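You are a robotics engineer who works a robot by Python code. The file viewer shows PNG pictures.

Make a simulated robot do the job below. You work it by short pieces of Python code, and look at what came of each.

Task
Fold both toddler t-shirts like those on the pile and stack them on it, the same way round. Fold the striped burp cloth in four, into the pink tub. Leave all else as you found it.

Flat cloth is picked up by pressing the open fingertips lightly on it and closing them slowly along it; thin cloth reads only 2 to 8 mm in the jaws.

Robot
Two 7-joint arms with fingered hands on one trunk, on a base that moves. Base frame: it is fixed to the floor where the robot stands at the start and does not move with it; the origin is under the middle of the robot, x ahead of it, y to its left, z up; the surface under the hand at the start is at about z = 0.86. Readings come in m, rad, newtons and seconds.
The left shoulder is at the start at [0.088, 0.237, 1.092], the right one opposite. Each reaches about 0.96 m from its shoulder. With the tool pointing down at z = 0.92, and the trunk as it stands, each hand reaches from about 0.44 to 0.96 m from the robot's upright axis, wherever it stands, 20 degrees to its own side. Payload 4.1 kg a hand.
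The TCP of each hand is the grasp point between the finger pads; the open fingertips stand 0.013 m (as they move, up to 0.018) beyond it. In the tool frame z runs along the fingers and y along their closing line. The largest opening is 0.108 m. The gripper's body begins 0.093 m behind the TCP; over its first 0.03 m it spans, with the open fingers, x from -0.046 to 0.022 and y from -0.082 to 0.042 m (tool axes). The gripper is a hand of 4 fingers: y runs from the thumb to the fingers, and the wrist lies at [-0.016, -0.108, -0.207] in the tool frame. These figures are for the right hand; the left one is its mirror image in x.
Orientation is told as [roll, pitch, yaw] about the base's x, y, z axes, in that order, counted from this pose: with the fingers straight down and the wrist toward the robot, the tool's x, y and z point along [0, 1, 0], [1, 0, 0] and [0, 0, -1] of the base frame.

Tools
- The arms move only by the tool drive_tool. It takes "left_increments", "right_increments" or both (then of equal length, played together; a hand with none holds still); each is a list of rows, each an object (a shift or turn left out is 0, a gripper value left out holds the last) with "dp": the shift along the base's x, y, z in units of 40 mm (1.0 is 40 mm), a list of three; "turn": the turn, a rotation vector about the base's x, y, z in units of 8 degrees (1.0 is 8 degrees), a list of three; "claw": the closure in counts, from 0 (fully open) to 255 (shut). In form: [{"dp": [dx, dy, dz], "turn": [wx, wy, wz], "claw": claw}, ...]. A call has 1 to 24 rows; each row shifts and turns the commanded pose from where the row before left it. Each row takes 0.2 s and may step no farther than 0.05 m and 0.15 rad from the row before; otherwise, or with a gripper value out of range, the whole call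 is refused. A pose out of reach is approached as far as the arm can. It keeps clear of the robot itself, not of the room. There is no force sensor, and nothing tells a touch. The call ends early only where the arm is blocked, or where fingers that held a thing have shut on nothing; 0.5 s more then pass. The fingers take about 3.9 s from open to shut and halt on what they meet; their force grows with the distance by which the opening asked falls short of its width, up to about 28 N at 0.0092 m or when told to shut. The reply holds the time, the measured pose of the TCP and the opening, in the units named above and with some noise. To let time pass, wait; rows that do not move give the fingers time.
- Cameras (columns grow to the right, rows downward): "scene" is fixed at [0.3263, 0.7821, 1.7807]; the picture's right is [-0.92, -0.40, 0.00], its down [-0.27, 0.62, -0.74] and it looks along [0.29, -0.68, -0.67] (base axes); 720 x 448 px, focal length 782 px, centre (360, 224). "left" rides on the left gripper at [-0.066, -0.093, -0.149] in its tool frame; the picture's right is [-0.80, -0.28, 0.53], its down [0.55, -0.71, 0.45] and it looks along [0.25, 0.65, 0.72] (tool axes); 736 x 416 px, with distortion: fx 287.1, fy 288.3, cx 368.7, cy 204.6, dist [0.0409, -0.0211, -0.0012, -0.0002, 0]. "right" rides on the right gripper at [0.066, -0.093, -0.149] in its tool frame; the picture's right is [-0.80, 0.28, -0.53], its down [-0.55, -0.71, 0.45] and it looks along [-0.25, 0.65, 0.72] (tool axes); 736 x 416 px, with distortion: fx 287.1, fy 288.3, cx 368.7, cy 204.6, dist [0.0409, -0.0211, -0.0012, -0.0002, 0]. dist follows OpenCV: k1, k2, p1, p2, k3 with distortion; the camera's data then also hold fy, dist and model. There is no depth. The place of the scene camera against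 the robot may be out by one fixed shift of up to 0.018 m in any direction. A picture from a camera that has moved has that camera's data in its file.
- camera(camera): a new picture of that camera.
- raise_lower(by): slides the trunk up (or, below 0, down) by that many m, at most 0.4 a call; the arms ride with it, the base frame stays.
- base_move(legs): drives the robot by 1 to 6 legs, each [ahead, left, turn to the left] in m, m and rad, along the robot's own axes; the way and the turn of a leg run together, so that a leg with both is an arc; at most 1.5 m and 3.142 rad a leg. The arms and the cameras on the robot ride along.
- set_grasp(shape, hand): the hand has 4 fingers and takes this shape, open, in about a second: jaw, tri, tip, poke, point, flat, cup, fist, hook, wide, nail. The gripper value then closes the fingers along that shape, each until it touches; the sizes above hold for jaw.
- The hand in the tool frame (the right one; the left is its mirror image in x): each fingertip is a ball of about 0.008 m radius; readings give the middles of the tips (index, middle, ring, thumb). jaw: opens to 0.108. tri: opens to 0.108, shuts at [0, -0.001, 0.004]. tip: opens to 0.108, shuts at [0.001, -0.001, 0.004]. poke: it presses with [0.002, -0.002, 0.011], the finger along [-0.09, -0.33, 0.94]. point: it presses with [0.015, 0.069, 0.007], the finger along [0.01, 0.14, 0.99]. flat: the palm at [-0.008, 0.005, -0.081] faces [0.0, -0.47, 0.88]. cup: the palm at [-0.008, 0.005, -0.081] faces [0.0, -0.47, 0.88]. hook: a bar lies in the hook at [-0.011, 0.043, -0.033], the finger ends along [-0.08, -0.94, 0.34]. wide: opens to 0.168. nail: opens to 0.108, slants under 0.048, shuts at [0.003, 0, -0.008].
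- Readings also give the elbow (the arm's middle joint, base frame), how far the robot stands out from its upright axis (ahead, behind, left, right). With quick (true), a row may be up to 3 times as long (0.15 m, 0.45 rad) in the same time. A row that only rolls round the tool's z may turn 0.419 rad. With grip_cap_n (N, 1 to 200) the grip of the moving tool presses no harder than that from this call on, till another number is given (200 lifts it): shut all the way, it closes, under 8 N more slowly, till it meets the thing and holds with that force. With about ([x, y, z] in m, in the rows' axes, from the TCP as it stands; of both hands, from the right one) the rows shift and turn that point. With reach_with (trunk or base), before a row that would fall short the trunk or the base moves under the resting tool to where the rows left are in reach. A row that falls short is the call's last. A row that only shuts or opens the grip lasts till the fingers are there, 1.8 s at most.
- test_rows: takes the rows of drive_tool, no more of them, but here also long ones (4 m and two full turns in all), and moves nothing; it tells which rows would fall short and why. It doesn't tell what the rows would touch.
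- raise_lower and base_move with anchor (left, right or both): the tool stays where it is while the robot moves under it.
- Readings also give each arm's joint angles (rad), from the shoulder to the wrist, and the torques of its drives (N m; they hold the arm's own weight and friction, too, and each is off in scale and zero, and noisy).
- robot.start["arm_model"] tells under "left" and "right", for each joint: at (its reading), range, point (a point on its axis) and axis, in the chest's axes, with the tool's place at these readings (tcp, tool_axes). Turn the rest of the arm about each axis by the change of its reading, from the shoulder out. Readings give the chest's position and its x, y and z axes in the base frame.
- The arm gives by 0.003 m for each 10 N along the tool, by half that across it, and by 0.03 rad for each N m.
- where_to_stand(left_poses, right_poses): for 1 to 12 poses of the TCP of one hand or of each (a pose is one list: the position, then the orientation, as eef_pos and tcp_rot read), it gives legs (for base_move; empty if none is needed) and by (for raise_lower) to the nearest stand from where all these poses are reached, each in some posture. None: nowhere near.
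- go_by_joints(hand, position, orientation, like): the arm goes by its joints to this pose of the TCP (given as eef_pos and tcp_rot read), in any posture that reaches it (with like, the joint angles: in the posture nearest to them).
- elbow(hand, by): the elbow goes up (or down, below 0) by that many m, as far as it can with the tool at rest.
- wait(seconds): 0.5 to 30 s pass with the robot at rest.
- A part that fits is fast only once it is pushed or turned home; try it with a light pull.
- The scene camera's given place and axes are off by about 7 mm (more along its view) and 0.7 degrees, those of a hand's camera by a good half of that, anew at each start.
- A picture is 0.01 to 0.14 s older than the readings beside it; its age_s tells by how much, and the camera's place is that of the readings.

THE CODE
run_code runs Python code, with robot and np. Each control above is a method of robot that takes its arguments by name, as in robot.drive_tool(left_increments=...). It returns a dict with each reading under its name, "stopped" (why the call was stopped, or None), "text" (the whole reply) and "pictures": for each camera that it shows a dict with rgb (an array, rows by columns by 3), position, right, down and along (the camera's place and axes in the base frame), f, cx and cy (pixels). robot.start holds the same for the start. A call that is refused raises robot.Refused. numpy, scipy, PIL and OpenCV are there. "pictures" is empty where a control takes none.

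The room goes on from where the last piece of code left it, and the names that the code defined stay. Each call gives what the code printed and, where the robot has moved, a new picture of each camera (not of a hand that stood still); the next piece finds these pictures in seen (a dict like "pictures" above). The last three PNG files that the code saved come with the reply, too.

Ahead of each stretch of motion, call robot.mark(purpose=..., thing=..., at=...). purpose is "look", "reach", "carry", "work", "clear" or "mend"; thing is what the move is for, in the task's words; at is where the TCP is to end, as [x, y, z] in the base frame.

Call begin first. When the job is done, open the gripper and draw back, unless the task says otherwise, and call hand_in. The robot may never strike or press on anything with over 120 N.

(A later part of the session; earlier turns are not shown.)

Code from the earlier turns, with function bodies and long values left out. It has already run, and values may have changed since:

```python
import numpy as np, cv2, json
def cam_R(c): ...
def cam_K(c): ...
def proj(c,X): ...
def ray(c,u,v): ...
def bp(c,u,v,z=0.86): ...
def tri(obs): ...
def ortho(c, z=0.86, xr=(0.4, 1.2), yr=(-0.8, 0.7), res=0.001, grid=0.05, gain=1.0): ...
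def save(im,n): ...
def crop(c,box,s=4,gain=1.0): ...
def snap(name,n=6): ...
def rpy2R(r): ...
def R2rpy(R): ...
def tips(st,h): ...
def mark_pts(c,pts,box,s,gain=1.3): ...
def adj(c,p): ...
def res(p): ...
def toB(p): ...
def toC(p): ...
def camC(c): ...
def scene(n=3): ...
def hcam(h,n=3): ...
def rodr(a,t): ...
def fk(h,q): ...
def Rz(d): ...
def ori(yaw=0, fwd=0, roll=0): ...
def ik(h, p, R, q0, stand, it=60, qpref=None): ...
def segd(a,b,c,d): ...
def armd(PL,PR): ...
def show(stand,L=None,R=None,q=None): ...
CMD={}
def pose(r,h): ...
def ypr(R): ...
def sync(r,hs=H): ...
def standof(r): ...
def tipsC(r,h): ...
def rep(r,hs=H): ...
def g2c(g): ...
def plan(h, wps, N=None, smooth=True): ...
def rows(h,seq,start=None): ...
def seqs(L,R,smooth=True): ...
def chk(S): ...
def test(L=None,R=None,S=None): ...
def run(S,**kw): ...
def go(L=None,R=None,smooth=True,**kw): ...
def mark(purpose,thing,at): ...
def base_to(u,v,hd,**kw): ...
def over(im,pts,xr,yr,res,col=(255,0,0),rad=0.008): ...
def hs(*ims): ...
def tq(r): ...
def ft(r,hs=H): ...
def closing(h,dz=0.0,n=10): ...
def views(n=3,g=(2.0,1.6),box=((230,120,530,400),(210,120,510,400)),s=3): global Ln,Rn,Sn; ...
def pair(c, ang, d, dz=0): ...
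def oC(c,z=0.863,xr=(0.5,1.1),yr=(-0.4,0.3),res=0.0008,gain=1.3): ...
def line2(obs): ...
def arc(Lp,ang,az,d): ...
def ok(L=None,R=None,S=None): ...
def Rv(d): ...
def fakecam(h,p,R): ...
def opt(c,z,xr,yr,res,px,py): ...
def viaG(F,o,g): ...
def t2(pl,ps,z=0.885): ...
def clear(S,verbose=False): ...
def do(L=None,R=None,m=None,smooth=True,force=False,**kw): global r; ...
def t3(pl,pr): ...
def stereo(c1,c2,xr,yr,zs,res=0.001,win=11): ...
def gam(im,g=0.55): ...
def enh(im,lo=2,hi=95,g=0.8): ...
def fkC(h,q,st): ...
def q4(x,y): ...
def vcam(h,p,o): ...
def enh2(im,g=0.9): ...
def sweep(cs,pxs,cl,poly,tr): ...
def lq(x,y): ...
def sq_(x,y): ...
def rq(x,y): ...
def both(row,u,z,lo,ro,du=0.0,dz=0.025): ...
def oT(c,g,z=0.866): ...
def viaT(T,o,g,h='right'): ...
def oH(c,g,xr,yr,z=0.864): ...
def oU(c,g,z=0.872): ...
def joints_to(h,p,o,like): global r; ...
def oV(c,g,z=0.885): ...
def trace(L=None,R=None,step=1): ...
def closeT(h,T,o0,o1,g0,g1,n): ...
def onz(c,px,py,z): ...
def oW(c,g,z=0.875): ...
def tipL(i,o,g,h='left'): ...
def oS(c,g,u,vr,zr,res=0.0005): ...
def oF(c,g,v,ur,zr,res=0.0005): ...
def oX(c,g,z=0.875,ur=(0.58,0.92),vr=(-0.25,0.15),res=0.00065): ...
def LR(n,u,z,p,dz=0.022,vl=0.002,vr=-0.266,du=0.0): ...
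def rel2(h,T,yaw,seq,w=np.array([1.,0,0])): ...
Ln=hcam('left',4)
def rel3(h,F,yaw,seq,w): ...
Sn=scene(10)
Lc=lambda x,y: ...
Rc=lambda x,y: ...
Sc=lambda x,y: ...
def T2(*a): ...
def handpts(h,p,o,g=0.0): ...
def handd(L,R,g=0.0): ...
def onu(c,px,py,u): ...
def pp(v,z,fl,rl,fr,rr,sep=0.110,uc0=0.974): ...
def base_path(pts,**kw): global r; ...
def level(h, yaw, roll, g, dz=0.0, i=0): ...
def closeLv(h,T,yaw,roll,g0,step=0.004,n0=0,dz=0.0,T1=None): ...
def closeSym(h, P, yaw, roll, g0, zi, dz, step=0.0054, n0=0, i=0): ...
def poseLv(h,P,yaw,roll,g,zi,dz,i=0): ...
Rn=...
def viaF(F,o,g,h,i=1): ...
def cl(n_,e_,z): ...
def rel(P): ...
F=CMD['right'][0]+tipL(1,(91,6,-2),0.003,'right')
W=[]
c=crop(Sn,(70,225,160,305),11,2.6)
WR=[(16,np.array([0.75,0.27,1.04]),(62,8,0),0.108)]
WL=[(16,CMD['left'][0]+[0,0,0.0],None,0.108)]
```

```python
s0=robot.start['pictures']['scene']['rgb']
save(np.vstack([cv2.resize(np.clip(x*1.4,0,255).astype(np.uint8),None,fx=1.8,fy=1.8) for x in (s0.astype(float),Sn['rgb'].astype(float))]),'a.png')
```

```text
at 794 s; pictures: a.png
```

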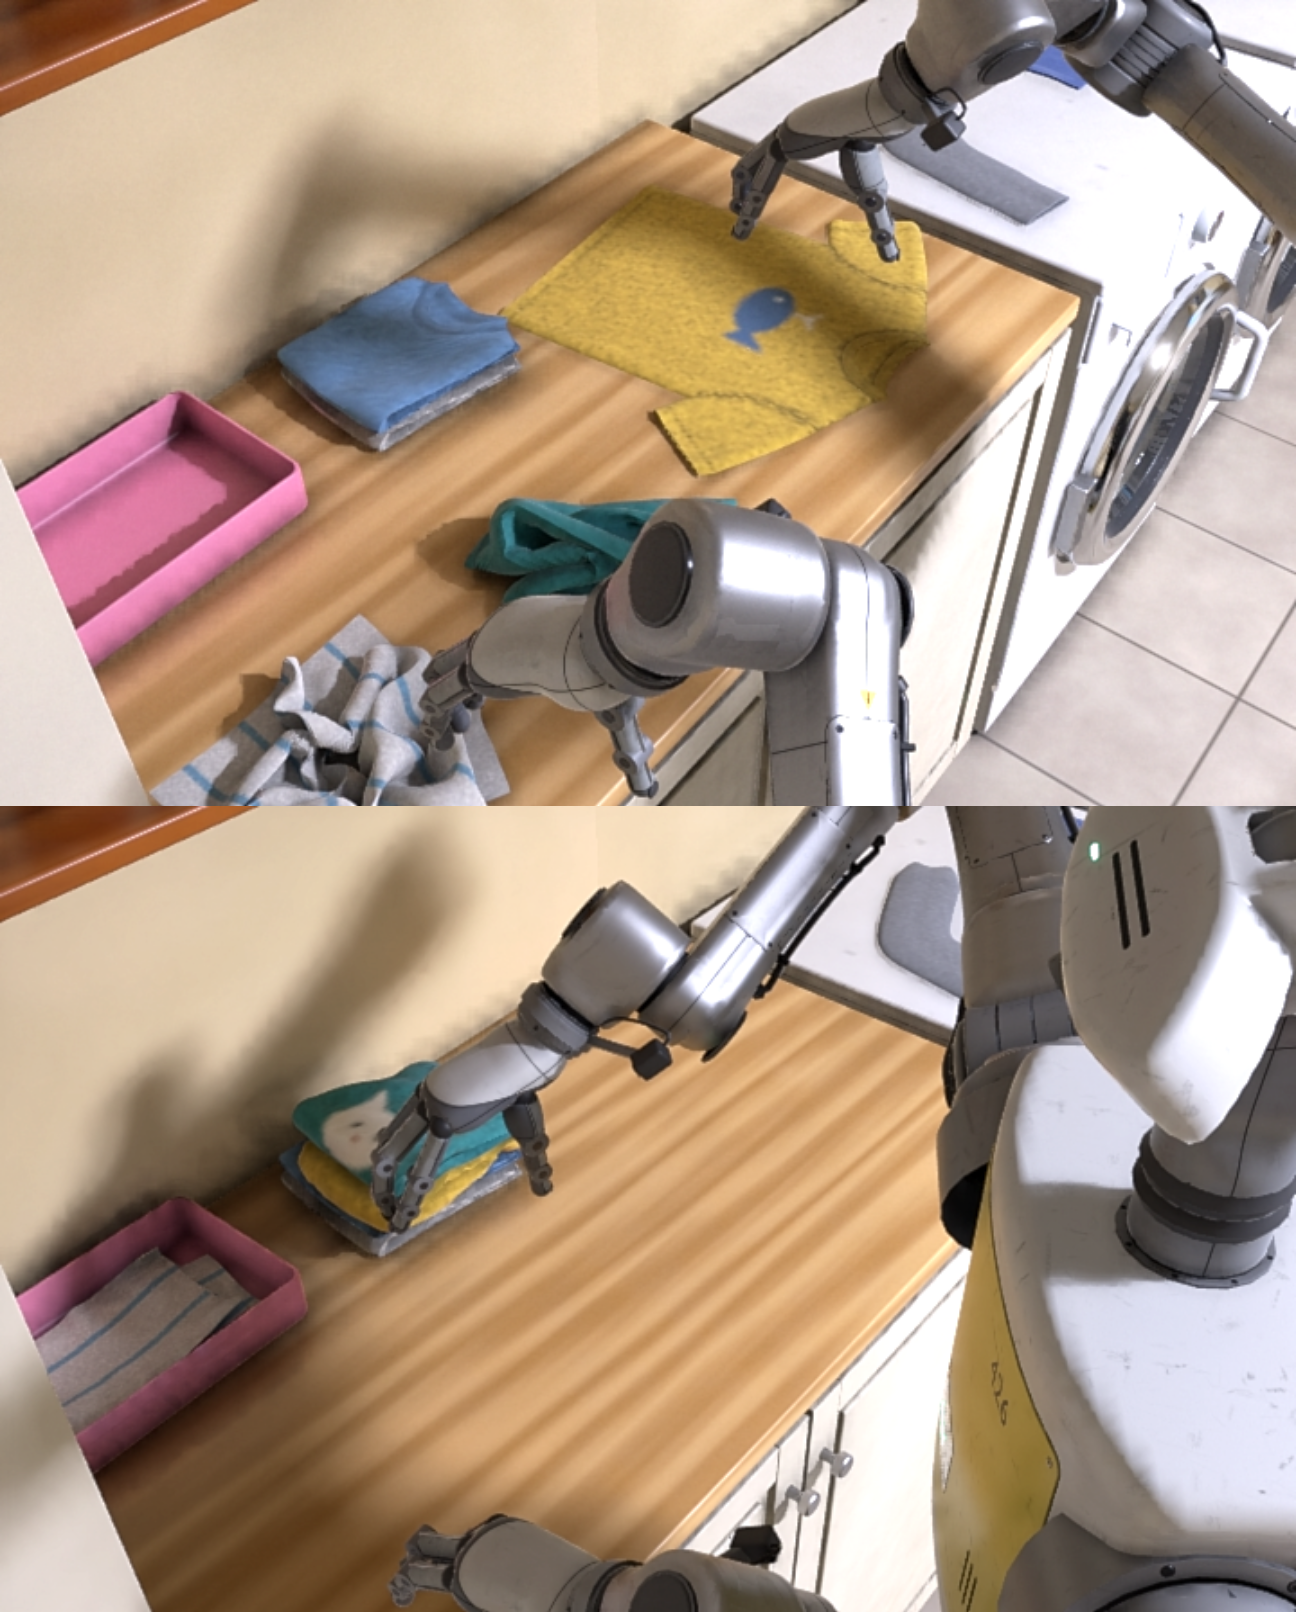

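Request:
hand_in()

```text
Handed in.
```

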